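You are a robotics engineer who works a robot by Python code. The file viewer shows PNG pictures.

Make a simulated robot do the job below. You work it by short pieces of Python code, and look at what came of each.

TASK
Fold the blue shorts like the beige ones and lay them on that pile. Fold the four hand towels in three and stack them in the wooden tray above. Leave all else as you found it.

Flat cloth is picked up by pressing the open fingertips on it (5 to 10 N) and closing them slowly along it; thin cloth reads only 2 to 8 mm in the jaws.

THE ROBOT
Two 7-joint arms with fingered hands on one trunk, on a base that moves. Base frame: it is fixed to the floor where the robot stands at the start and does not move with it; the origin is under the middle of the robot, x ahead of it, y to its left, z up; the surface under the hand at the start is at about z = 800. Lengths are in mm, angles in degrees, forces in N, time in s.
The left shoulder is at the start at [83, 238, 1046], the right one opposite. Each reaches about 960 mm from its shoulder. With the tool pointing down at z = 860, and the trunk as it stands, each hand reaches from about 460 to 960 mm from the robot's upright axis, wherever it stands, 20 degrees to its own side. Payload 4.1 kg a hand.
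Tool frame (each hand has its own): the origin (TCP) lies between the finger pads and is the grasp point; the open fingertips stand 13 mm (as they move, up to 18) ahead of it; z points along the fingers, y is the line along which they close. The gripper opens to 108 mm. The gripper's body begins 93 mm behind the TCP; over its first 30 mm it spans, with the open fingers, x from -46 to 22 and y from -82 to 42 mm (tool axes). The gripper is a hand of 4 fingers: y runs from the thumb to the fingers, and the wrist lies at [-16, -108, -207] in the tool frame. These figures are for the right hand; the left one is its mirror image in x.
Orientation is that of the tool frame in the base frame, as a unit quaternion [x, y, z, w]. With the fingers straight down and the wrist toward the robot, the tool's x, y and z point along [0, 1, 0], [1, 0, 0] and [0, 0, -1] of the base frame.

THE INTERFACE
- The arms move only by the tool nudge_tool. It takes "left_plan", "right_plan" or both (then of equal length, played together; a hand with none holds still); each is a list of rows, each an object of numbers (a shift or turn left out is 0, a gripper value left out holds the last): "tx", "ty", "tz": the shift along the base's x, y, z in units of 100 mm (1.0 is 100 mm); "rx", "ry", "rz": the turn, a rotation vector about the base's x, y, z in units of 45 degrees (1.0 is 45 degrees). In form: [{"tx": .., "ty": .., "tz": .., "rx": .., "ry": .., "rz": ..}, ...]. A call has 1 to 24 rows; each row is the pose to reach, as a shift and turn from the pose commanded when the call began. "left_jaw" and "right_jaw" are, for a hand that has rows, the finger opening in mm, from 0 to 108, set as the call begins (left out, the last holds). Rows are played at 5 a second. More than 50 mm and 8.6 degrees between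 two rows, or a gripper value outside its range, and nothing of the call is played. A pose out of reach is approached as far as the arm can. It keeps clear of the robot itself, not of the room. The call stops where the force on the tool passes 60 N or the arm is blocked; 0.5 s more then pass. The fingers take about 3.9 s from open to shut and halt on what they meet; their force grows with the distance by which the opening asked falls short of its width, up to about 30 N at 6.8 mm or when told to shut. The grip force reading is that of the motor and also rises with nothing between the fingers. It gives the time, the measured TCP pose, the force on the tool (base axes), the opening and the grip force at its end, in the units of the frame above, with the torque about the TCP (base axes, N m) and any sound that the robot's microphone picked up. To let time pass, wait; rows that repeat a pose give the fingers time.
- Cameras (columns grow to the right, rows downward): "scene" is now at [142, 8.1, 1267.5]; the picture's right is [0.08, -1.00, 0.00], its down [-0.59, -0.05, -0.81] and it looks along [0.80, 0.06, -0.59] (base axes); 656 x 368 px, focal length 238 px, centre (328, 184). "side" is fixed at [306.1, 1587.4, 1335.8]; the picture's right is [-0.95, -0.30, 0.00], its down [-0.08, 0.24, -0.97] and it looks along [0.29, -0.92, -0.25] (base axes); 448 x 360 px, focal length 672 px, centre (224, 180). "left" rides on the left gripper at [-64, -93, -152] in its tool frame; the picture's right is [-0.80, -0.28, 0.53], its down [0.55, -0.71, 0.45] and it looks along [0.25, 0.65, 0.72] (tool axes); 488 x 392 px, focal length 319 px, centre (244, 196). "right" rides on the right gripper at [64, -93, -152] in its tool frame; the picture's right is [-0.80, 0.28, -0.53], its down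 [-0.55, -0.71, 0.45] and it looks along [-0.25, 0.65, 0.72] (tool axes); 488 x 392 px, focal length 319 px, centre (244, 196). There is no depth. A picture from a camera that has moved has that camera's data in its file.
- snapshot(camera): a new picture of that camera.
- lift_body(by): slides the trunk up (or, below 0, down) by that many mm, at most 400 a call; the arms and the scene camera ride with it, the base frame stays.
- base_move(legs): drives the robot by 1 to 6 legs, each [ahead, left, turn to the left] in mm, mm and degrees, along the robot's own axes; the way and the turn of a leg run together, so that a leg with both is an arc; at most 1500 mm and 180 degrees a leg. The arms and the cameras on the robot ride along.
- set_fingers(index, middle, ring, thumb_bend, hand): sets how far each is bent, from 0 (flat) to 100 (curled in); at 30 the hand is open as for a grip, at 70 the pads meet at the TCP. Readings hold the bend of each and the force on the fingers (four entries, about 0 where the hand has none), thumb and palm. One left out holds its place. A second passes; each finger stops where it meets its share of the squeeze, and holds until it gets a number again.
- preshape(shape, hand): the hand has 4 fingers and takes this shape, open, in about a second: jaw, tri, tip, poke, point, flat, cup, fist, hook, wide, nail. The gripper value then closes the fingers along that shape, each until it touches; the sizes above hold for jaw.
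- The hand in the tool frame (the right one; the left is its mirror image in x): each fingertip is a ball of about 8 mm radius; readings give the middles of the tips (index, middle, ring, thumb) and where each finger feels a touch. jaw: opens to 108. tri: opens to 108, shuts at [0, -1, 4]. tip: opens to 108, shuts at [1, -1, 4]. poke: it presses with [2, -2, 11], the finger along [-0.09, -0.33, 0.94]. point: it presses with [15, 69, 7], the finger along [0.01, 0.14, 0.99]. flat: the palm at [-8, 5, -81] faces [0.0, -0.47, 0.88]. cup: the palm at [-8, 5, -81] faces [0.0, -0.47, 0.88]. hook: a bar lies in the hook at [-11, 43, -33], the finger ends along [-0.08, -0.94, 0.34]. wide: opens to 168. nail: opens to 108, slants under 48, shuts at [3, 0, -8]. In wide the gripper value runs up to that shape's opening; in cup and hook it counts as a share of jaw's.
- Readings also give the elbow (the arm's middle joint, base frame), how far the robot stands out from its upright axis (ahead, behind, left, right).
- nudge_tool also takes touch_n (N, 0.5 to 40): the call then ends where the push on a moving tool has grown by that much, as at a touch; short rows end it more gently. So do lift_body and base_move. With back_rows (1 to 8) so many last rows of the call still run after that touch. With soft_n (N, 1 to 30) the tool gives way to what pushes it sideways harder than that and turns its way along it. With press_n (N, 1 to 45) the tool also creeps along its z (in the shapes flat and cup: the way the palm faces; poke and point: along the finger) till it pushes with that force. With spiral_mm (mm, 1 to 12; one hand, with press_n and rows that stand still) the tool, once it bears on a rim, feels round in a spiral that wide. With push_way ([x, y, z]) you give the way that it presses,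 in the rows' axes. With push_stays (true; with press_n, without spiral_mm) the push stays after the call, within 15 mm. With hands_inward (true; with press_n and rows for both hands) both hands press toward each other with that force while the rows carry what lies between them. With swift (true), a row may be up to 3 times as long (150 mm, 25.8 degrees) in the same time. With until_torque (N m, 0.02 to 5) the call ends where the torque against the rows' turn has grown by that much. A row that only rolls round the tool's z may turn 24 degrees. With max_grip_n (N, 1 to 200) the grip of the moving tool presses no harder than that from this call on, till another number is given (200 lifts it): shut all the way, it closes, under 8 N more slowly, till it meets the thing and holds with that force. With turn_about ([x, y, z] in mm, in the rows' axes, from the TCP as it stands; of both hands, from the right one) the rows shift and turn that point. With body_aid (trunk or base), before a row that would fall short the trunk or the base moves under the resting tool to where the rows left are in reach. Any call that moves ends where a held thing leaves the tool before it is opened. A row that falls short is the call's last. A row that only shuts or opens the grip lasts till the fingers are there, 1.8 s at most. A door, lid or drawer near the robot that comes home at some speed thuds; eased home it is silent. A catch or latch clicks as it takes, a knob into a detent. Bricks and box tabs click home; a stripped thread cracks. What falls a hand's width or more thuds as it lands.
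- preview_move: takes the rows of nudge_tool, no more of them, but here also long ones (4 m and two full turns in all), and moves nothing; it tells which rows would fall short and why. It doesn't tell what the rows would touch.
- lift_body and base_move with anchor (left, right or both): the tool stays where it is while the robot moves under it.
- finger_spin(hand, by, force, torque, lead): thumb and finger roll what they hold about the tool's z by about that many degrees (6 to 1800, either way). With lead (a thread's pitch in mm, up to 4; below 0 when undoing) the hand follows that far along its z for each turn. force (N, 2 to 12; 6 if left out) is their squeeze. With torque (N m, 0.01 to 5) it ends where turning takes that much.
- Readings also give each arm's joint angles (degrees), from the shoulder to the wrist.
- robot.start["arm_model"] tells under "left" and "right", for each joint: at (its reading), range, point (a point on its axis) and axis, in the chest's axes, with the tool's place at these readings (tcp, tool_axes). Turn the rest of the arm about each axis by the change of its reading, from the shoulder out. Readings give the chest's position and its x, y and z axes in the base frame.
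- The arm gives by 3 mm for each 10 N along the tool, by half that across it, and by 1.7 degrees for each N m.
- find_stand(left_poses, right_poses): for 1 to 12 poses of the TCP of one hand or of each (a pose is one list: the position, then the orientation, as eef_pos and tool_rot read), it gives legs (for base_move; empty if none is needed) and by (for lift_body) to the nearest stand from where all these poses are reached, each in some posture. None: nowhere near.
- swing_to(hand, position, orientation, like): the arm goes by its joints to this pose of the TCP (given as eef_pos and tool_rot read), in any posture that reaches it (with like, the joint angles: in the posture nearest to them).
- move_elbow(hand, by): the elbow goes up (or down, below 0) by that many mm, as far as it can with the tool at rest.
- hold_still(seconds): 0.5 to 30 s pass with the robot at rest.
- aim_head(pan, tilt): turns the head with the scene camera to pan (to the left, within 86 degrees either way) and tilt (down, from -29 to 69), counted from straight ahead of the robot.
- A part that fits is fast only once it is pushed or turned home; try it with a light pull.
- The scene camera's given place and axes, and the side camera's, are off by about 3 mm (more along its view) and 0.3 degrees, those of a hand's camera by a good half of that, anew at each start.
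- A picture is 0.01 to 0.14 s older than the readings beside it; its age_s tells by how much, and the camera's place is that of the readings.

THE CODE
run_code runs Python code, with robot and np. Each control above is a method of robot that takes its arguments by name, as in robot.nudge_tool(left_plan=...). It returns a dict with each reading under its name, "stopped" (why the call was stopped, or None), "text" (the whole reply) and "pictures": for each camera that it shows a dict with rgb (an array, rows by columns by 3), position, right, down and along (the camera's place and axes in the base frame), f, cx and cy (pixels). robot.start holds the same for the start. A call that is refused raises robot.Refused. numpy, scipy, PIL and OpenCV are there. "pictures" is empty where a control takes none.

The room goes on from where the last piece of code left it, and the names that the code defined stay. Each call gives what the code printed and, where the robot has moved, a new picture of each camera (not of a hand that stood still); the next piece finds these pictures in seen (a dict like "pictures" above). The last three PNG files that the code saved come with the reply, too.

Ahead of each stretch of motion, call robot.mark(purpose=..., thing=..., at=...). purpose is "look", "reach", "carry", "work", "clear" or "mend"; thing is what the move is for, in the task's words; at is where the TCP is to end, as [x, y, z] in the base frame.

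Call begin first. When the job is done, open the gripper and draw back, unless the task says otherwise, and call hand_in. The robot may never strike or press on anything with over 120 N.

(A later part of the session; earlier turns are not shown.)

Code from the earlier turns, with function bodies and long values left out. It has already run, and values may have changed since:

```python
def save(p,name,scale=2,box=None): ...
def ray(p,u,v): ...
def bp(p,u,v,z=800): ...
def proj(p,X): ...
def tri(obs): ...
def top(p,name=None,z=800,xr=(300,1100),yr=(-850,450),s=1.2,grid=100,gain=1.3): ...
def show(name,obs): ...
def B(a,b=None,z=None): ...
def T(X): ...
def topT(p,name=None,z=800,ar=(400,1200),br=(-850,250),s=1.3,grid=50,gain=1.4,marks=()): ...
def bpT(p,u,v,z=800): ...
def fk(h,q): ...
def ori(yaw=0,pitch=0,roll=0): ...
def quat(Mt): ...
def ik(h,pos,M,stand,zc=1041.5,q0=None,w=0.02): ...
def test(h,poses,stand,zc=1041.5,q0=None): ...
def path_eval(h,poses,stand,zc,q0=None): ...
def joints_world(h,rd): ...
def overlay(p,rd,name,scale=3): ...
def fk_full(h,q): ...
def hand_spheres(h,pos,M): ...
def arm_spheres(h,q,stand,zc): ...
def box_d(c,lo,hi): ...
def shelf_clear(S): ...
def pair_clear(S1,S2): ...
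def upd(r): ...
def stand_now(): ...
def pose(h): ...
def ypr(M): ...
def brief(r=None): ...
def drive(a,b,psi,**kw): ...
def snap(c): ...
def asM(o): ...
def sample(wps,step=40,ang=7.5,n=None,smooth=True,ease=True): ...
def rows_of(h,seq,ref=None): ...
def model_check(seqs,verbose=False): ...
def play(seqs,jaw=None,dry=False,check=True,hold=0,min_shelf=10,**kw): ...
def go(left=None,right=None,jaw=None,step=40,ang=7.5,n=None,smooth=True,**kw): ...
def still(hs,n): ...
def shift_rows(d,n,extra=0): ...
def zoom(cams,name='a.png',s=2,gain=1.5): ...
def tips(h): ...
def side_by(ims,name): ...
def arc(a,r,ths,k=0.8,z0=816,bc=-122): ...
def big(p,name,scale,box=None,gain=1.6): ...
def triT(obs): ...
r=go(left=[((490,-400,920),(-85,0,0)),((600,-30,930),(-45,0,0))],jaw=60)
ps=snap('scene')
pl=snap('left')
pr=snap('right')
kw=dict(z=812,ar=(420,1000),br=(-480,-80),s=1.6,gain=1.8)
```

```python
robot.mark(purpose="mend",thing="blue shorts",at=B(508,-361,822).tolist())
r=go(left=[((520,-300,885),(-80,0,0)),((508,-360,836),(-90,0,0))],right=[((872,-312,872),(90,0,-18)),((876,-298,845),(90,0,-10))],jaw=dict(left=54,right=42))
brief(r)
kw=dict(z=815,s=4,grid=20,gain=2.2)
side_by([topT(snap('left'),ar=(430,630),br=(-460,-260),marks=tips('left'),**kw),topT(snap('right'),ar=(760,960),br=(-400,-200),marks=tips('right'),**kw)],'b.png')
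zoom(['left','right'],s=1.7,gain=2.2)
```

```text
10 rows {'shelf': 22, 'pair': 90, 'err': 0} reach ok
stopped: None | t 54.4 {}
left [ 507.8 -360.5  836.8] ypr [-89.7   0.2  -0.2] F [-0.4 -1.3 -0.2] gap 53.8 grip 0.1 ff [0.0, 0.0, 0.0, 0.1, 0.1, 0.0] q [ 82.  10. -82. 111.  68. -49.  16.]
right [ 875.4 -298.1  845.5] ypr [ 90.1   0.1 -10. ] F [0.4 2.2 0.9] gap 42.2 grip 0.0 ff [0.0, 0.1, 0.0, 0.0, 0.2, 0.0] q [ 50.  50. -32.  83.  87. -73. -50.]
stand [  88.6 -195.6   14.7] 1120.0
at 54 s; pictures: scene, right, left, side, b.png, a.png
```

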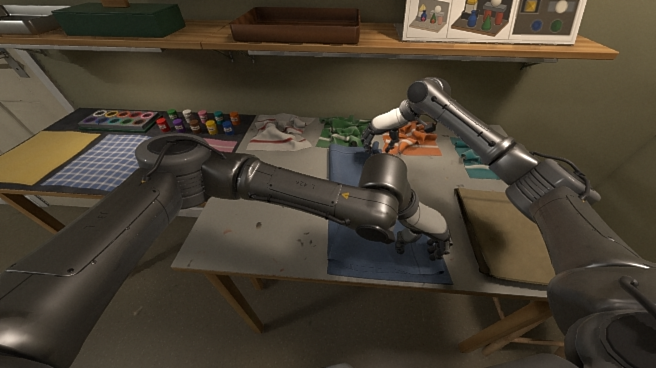

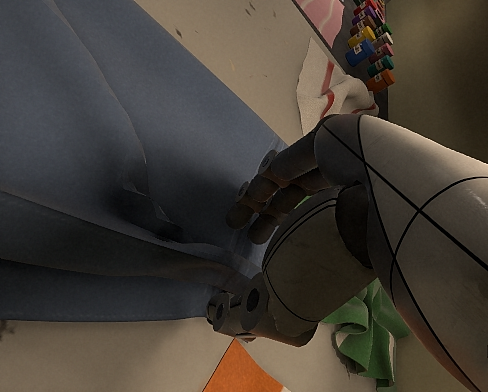

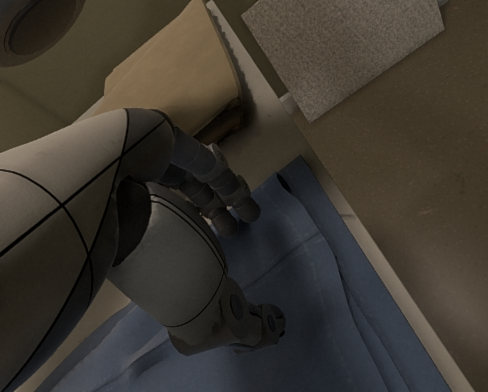

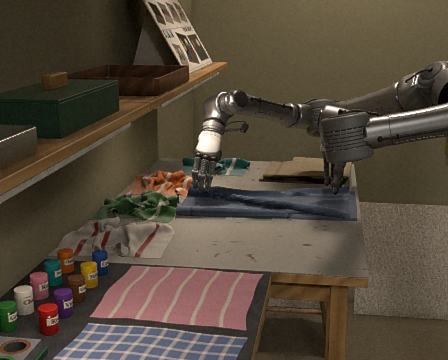

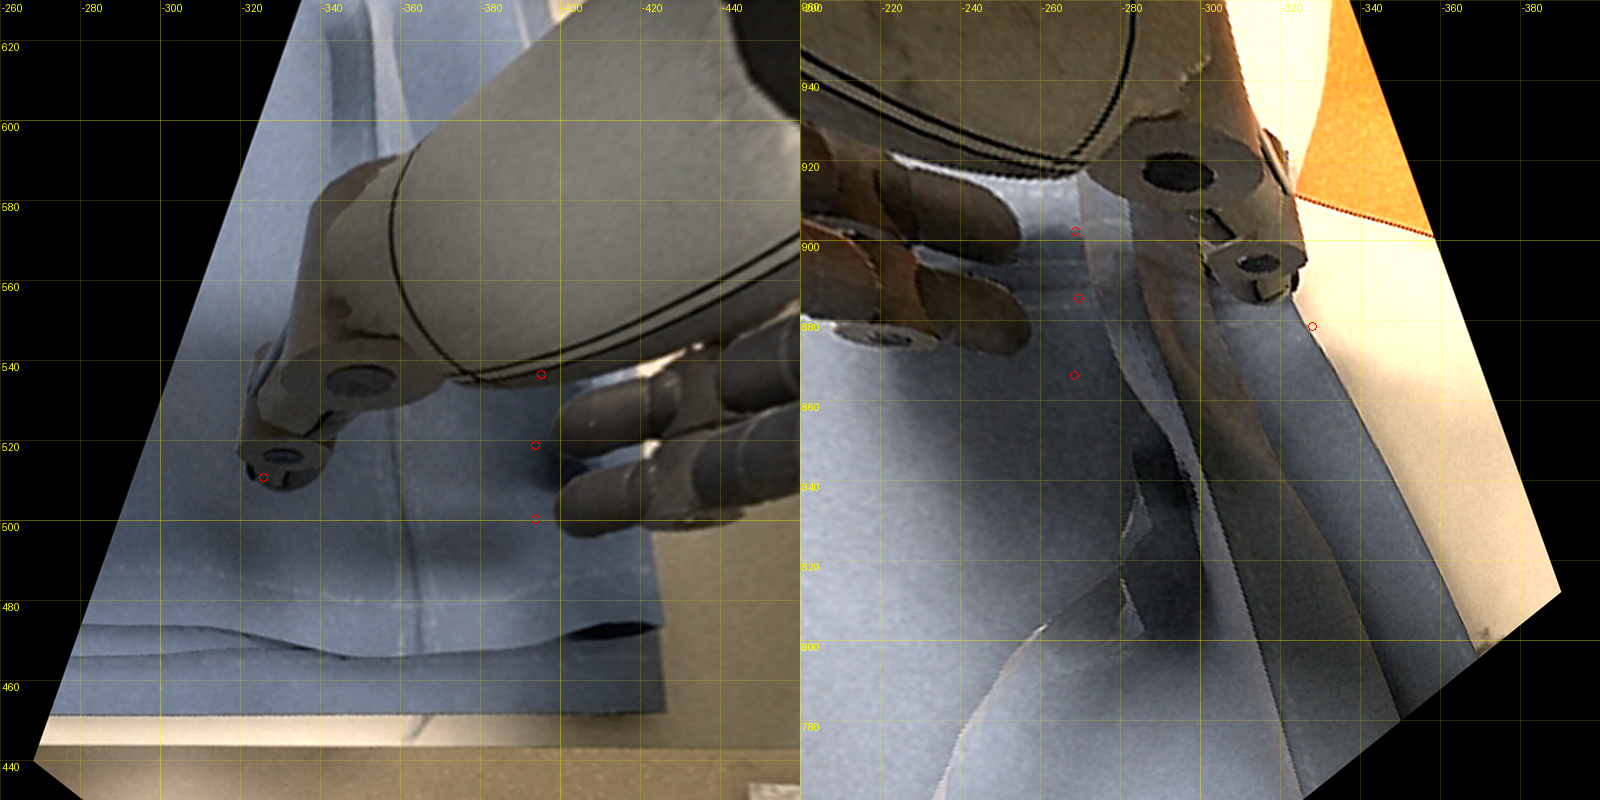

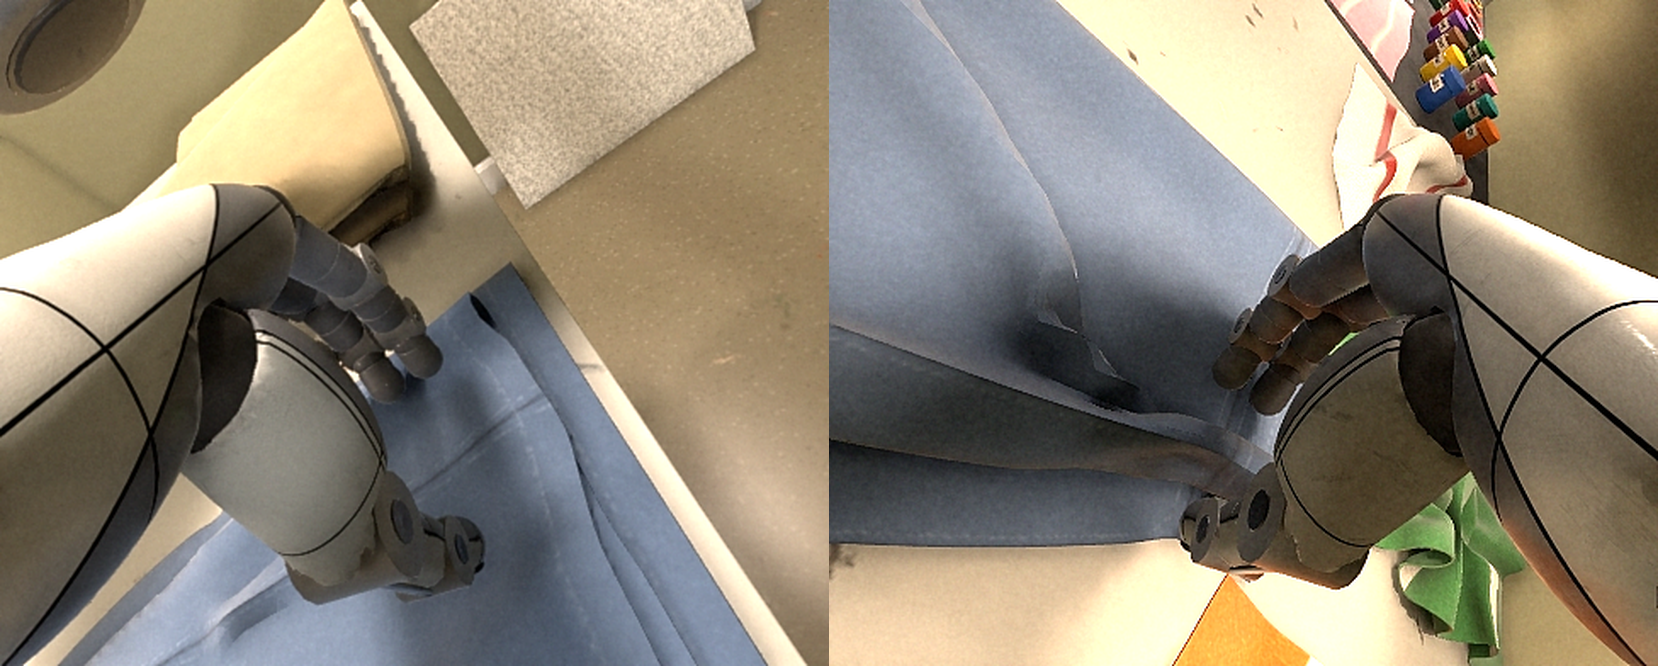

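```python
r=go(left=[((506,-360,818),None)],right=[((877,-295,823),None)],n=3,check=False);brief(r)
r=robot.nudge_tool(**still(('left','right'),11),left_jaw=0,right_jaw=0);brief(r)
print(r['left_fingertips'],r['right_fingertips'])
zoom(['left','right'],s=1.7,gain=2.2)
big(snap('side'),'b.png',7,(150,140,380,250),2)
```

```text
stopped: None | t 55.5 {}
left [ 506.4 -359.9  817.3] ypr [-89.7   0.2  -0.2] F [-0.3 -1.1  1.3] gap 53.8 grip 0.0 ff [0.0, 0.0, 0.0, 0.0, 0.1, 0.1] q [ 80.  10. -84. 110.  66. -48.  16.]
right [ 877.4 -295.4  822.3] ypr [ 90.    0.3 -10.1] F [0.4 2.  2.3] gap 42.2 grip 0.0 ff [0.0, 0.0, 0.0, 0.1, 0.1, 0.0] q [ 49.  49. -33.  82.  86. -71. -51.]
stand [  88.6 -195.6   14.7] 1120.0
stopped: None | t 60.6 {}
left [ 506.7 -359.7  818.1] ypr [-89.6   0.2  -0.2] F [2.1 0.4 3.4] gap 0.0 grip 30.0 ff [0.0, 0.1, 0.0, 0.1, 0.0, 0.0] q [ 80.  10. -84. 110.  66. -48.  16.]
right [ 877.2 -295.4  822.4] ypr [ 90.2   0.2 -10.1] F [0.2 2.3 2.2] gap 0.0 grip 30.2 ff [0.0, 0.0, 0.0, 0.0, 0.0, 0.0] q [ 49.  49. -33.  82.  86. -71. -51.]
stand [  88.6 -195.6   14.7] 1120.0
[[-8.9, 3.6, 5.6], [7.4, 2.8, 4.9], [28.4, 0.4, 0.3], [-0.7, -13.2, 4.6]] [[10.4, 4.2, 5.1], [-8.9, 3.1, 6.0], [-27.2, 0.6, -0.2], [0.8, -7.2, 4.5]]
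at 61 s; pictures: scene, right, left, side, a.png, b.png
```

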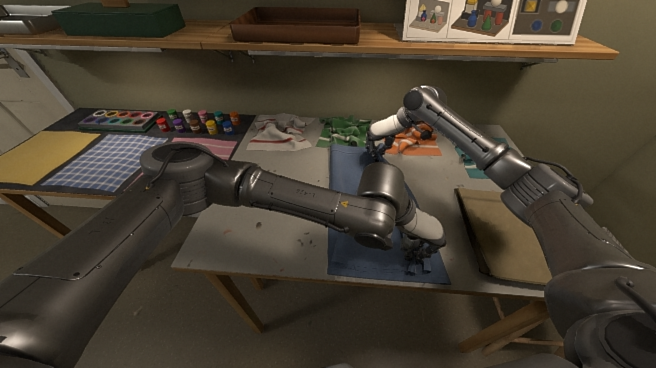

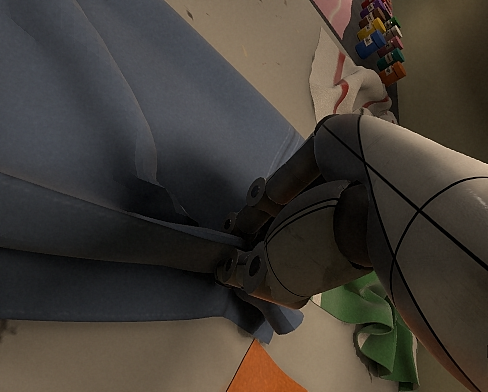

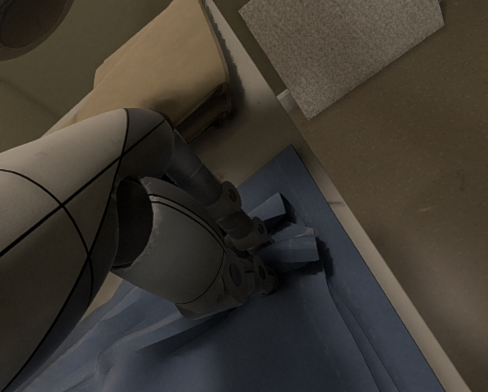

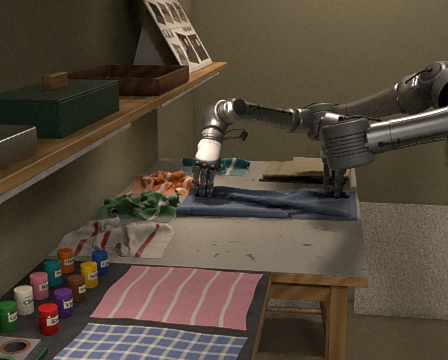

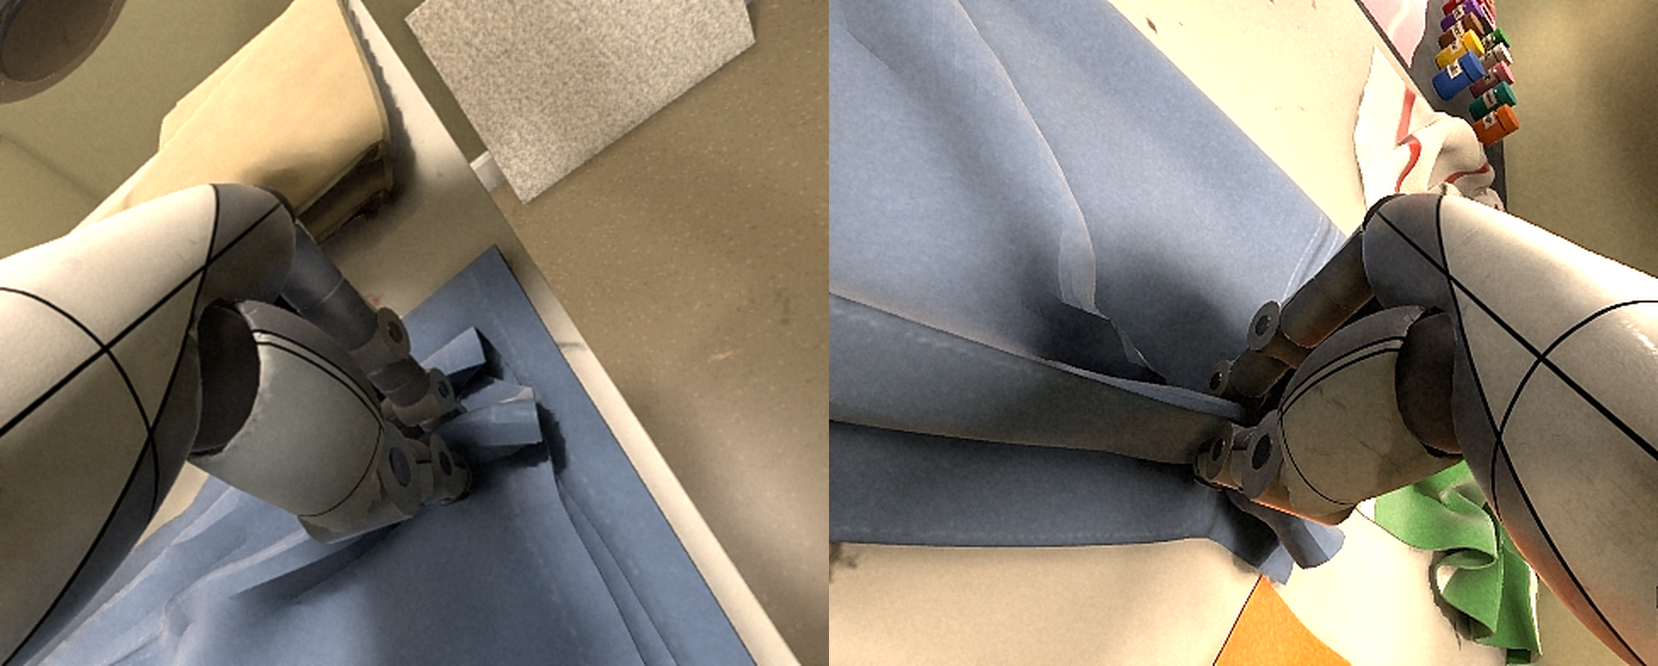

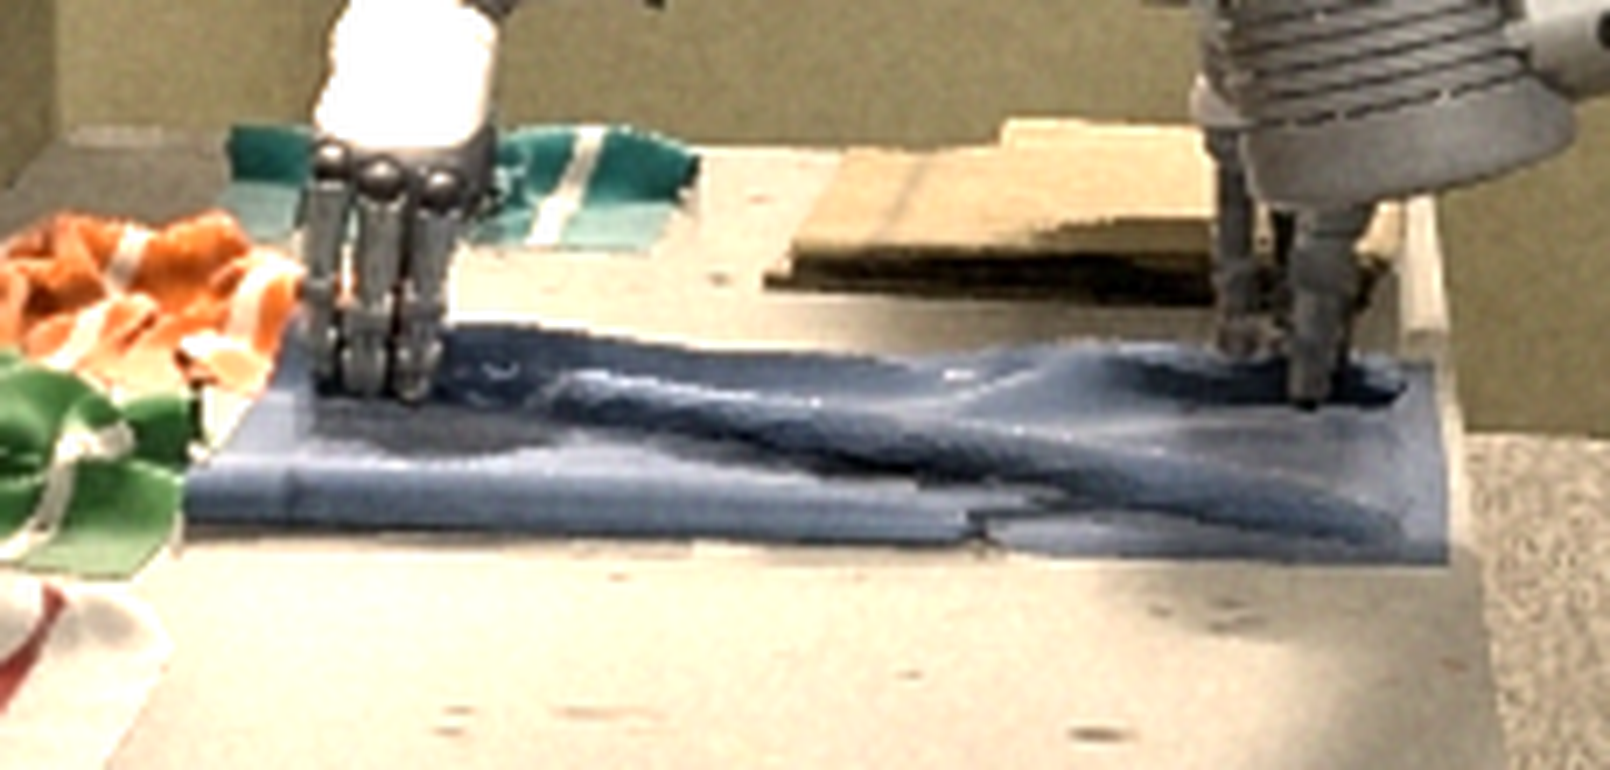

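```python
r=go(left=[((506,-350,900),None),((506,-285,1020),None)],right=[((876,-278,878),(90,0,-20)),((874,-222,942),(90,0,-32))],step=22)
brief(r);print(r['left_fingertips'],r['right_fingertips'])
zoom(['left','right'],s=1.7,gain=2.2)
big(snap('side'),'b.png',7,(150,110,380,250),2.2)
```

```text
10 rows {'shelf': 30, 'pair': 84, 'err': 0} reach ok
stopped: None | t 63.2 {}
left [ 505.9 -284.9 1019.8] ypr [-89.7   0.3  -0.1] F [ 3.7 -1.3 -3.5] gap 0.0 grip 30.6 ff [0.0, 0.0, 0.1, 0.1, 0.0, 0.1] q [ 94.  26. -65. 122.  92. -57.  13.]
right [ 873.6 -222.3  942.8] ypr [ 89.7  -0.  -31.6] F [-3.2  1.   0.8] gap 0.0 grip 29.7 ff [0.0, 0.1, 0.0, 0.0, 0.0, 0.1] q [ 51.  50. -34. 103.  65. -65. -35.]
stand [  88.6 -195.6   14.7] 1121.8
[[-8.9, 3.6, 5.6], [9.0, 2.7, 6.3], [28.4, 0.4, 0.3], [-0.7, -13.2, 4.6]] [[10.4, 4.2, 5.1], [-8.5, 3.5, 5.0], [-27.2, 0.6, -0.2], [0.8, -7.2, 4.5]]
at 64 s; pictures: scene, right, left, side, a.png, b.png
```

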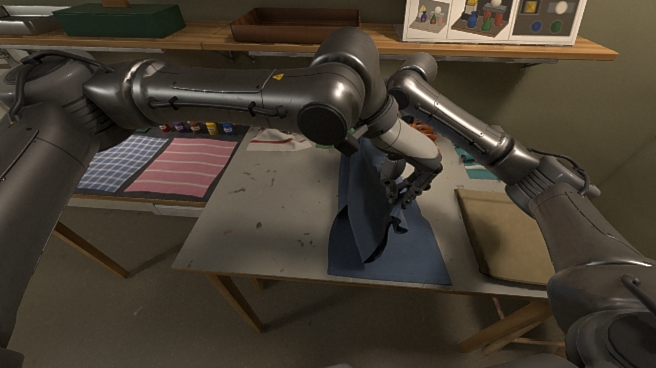

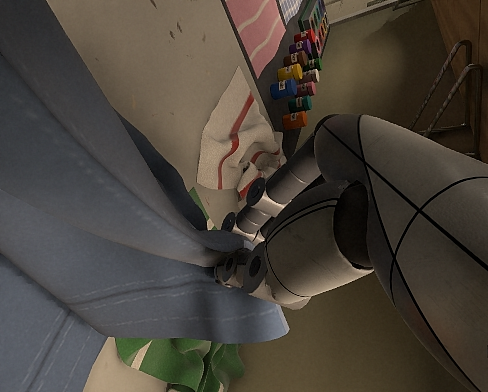

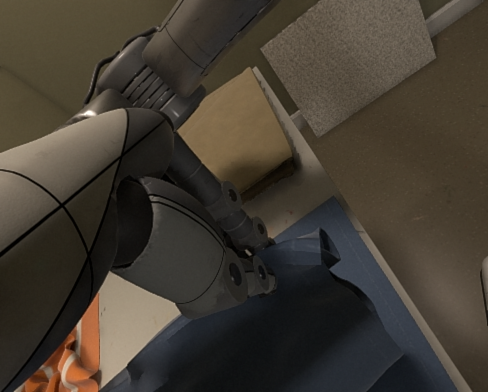

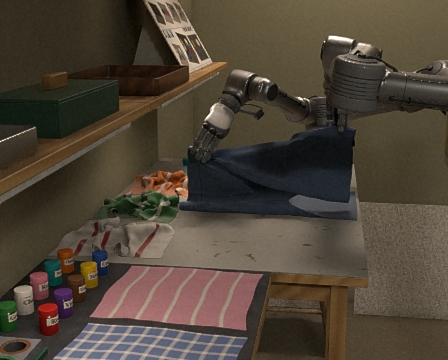

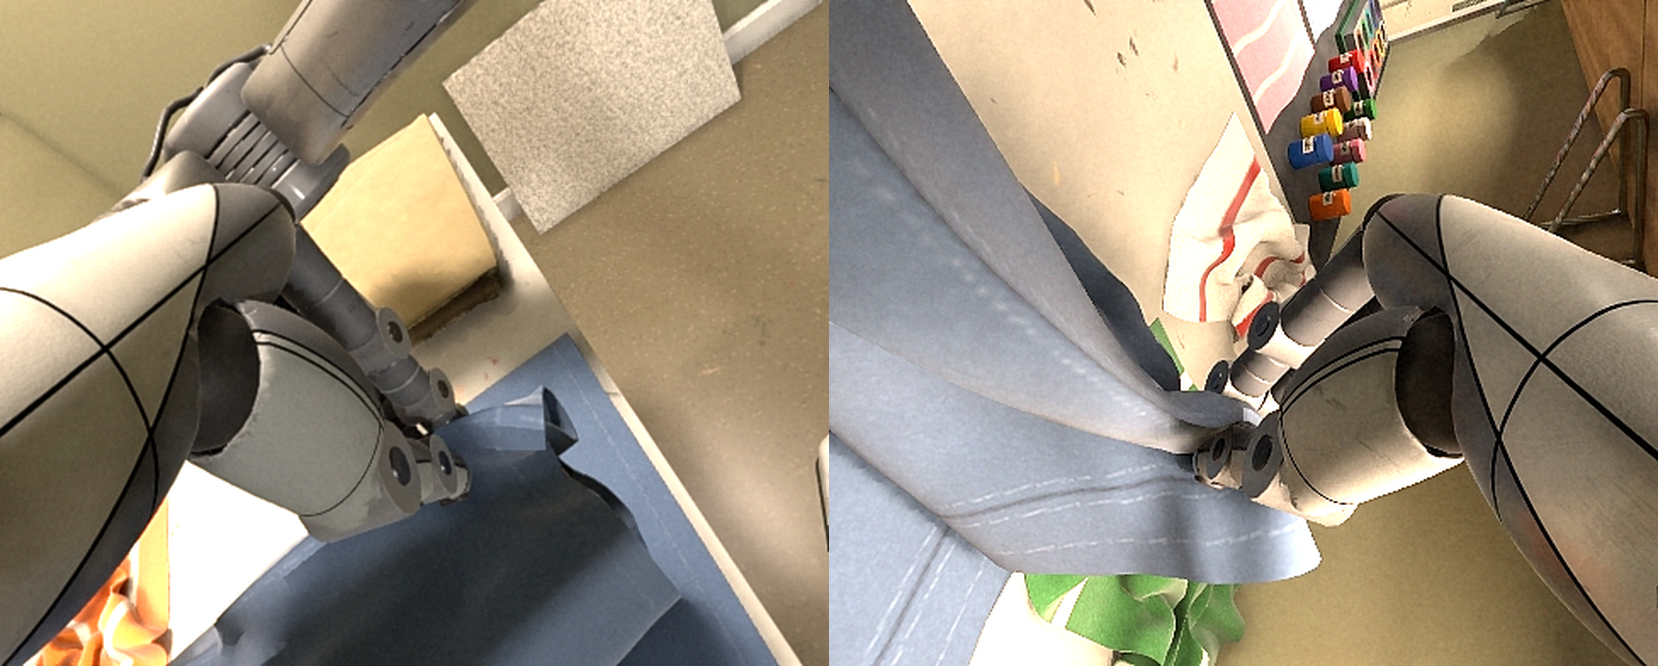

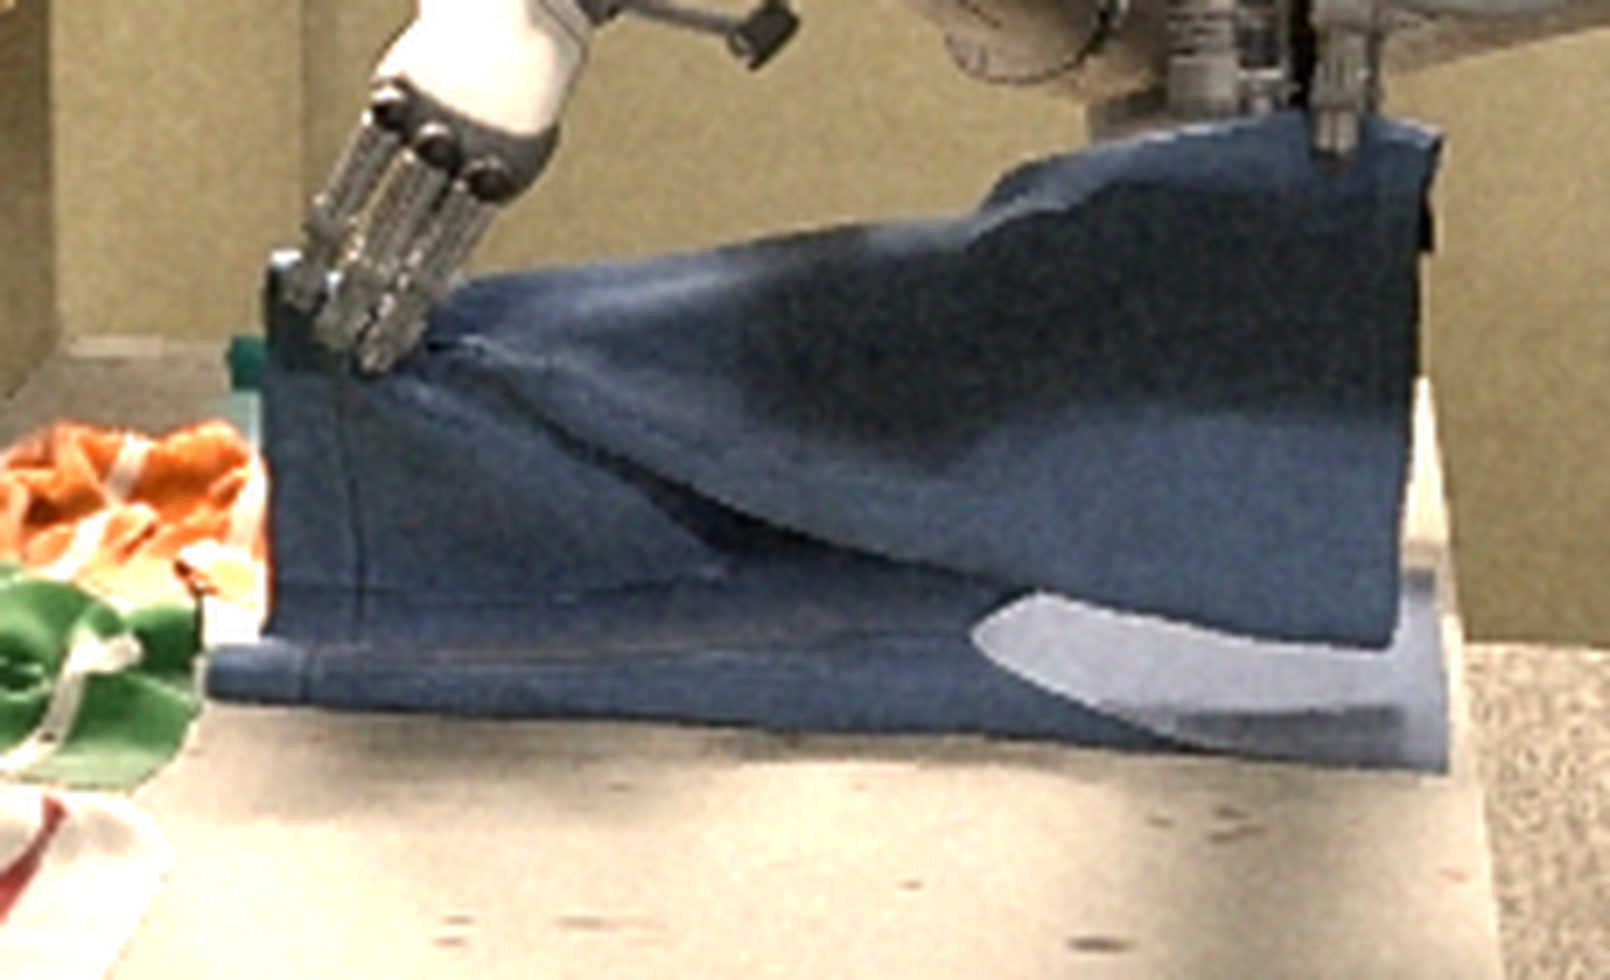

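```python
r=go(left=[((510,-325,930),None),((506,-350,832),None)],right=[((874,-258,885),(90,15,-22)),((876,-284,829),(90,34,-12))],step=22)
brief(r);print(r['left_fingertips'],r['right_fingertips'])
zoom(['left','right'],s=1.7,gain=2.2)
big(snap('side'),'b.png',7,(150,140,380,250),2)
topT(snap('scene'),'c.png',z=812,ar=(420,1000),br=(-520,50),s=1.8,gain=1.7)
```

```text
10 rows {'shelf': 41, 'pair': 73, 'err': 0} reach ok
stopped: None | t 66.7 {}
left [ 505.4 -350.4  832.4] ypr [-89.7   0.3  -0.3] F [ 1.1 -1.9  1. ] gap 0.0 grip 29.7 ff [0.0, 0.1, 0.1, 0.0, 0.0, 0.0] q [ 80.  12. -83. 112.  67. -49.  16.]
right [ 876.6 -283.7  828.8] ypr [ 90.   34.1 -12.5] F [2.7 2.2 2.6] gap 0.0 grip 29.9 ff [0.0, 0.0, 0.1, 0.1, 0.0, 0.0] q [ 41.  44. -14.  67. 113. -72. -82.]
stand [  88.6 -195.6   14.7] 1122.2
[[-8.9, 3.6, 5.6], [8.7, 2.6, 4.6], [28.4, 0.4, 0.3], [-0.4, -11.7, 4.0]] [[10.4, 4.2, 5.1], [-8.5, 3.5, 5.0], [-27.2, 0.6, -0.2], [0.9, -7.9, 4.5]]
at 67 s; pictures: scene, right, left, side, a.png, b.png, c.png
```

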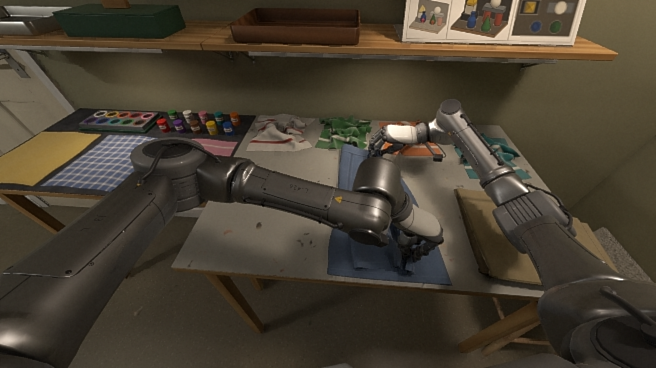

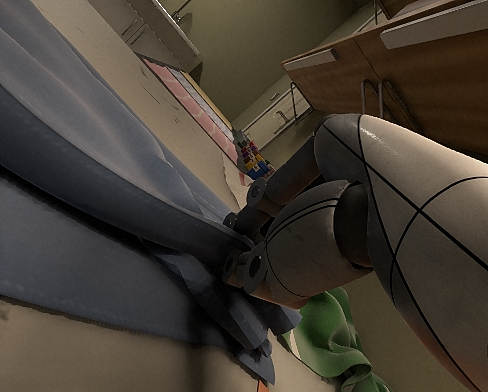

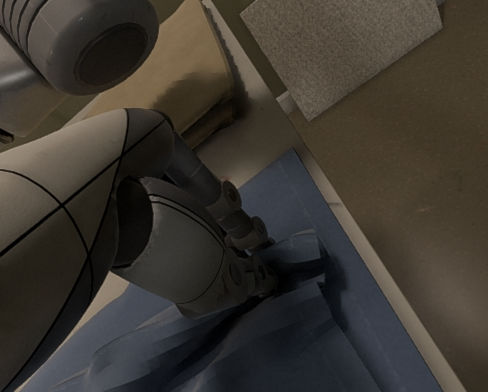

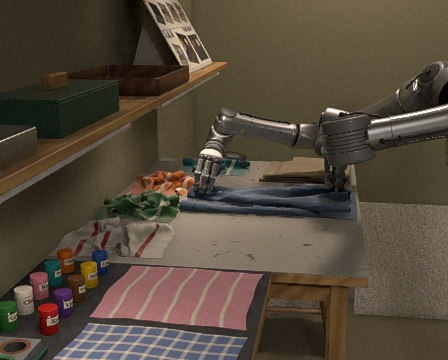

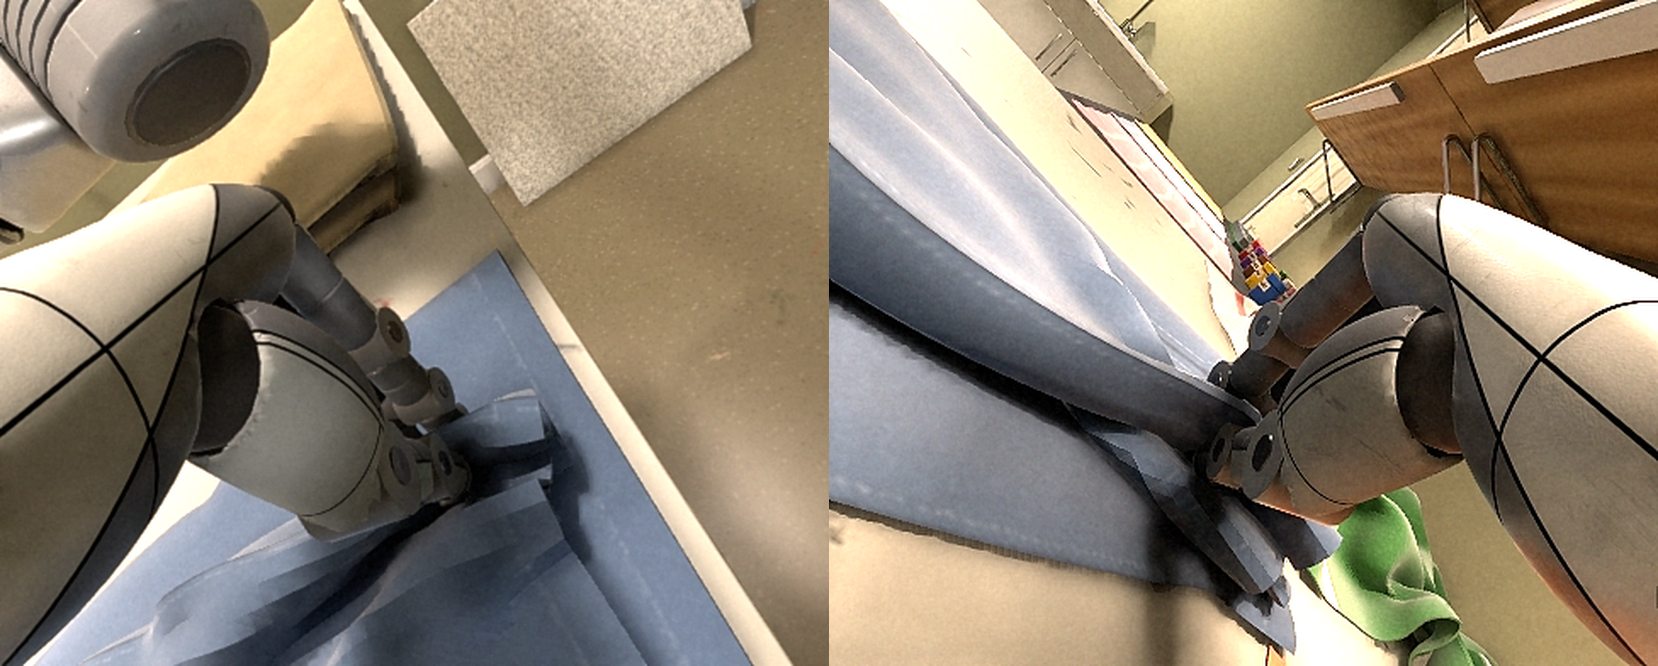

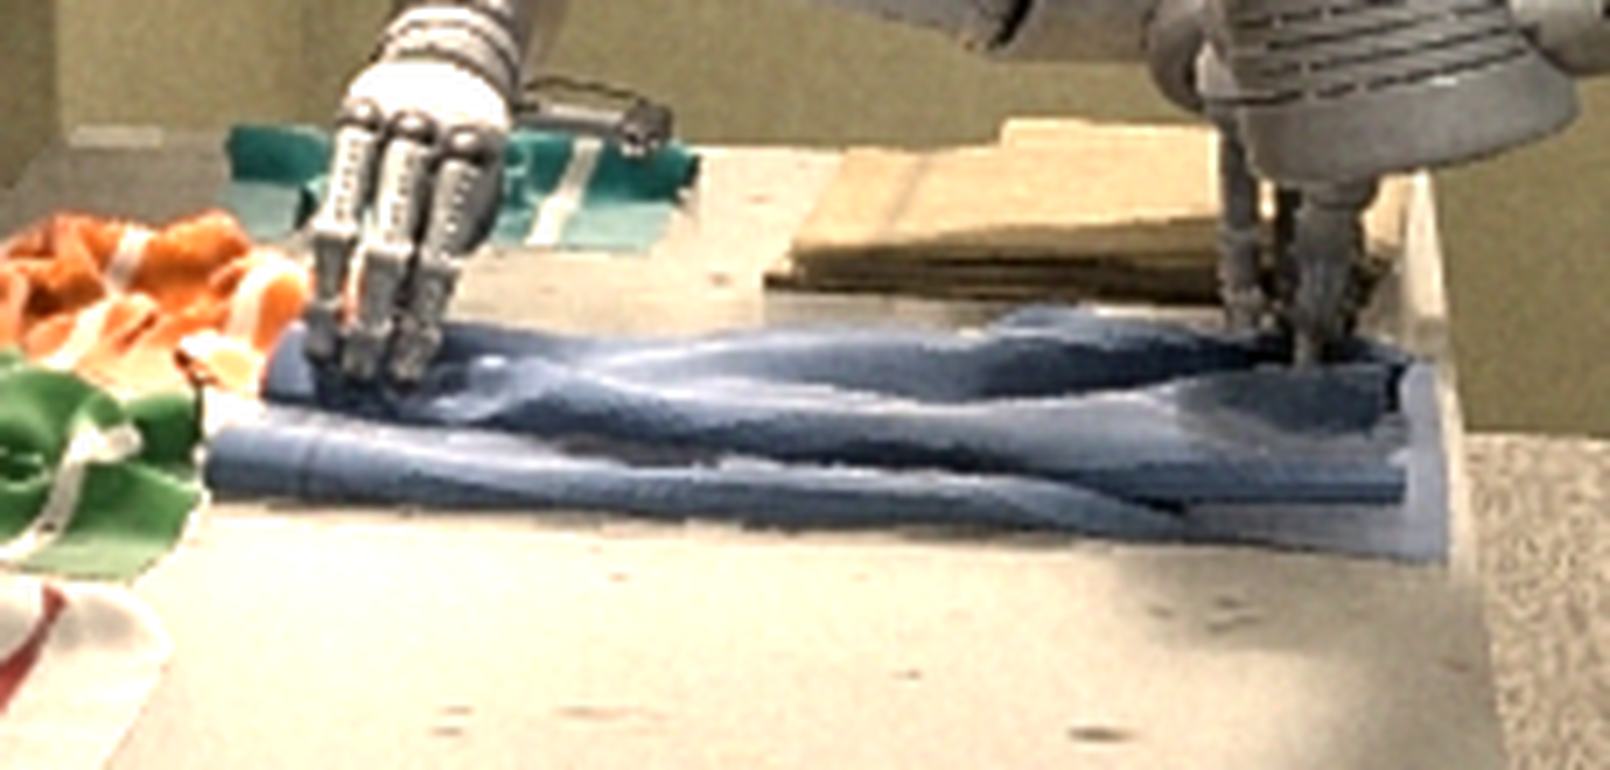

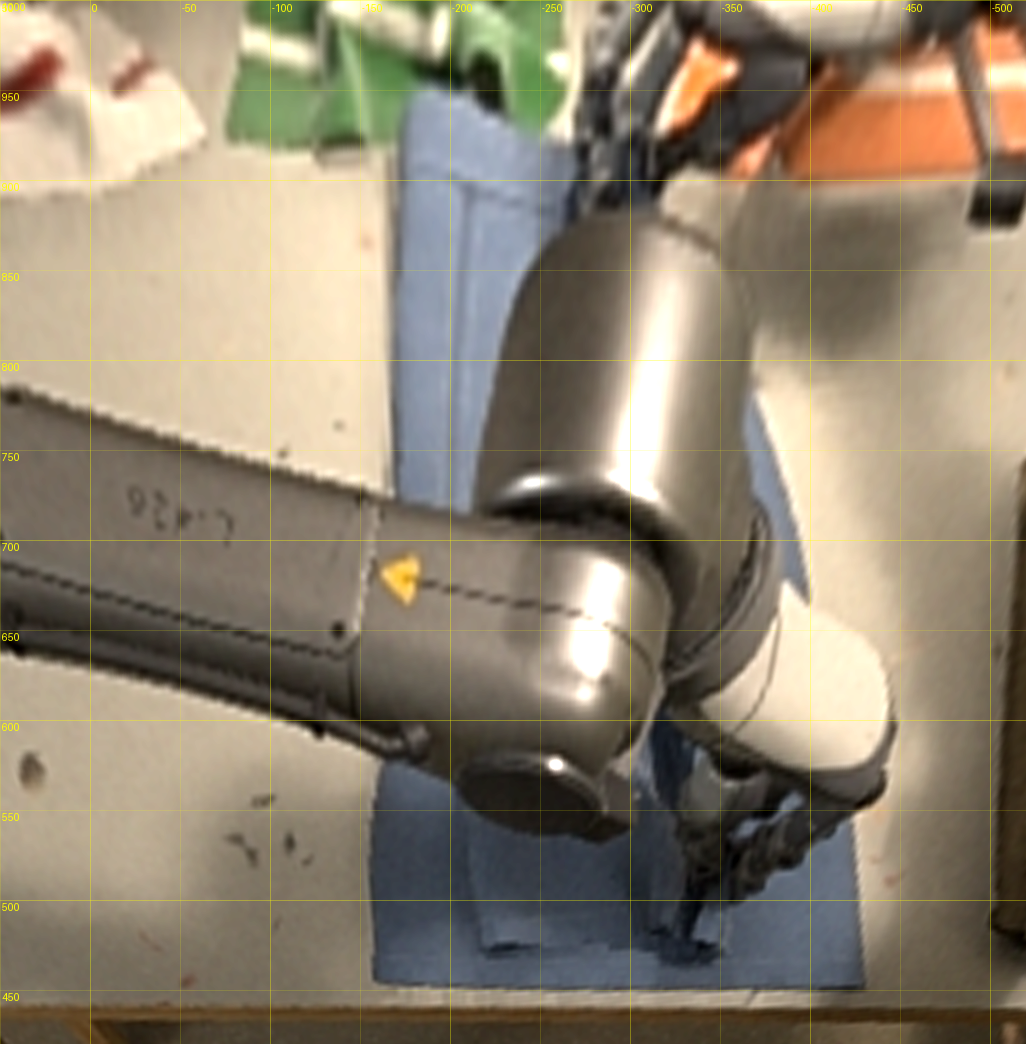

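```python
r=go(left=[((506,-352,834),None),((506,-352,850),None),((520,-320,890),None),((640,-120,900),(-80,0,0))],right=[((876,-288,831),None),((876,-298,846),None),((868,-305,880),(90,20,-18)),((858,-290,895),(90,5,-22))],jaw=44,step=22)
brief(r)
ps=snap('scene');pl=snap('left');pr=snap('right');pd=snap('side')
kw=dict(z=815,ar=(420,1000),br=(-480,-80),s=1.6,gain=1.8)
side_by([topT(ps,**kw),topT(pl,**kw),topT(pr,**kw)],'c.png')
zoom(['left','right'],s=1.7,gain=2)
big(pd,'b.png',7,(150,140,380,250),2)
```

```text
15 rows {'shelf': 42, 'pair': 94, 'err': 0} reach ok
stopped: None | t 70.3 {}
left [ 640.3 -120.   898.9] ypr [-80.4  -0.1   0.1] F [-0.5 -0.7 -1.4] gap 45.6 grip 0.1 ff [0.0, 0.0, 0.1, 0.1, 0.1, 0.1] q [ 80.  40. -72. 110.  94. -52. -12.]
right [ 858.5 -290.4  894. ] ypr [ 89.9   5.  -21.8] F [0.4 1.2 2.3] gap 43.9 grip 0.1 ff [0.0, 0.0, 0.0, 0.1, 0.1, 0.1] q [ 44.  56. -29.  99.  83. -63. -47.]
stand [  88.6 -195.6   14.7] 1121.8
at 70 s; pictures: scene, right, left, side, c.png, a.png, b.png
```

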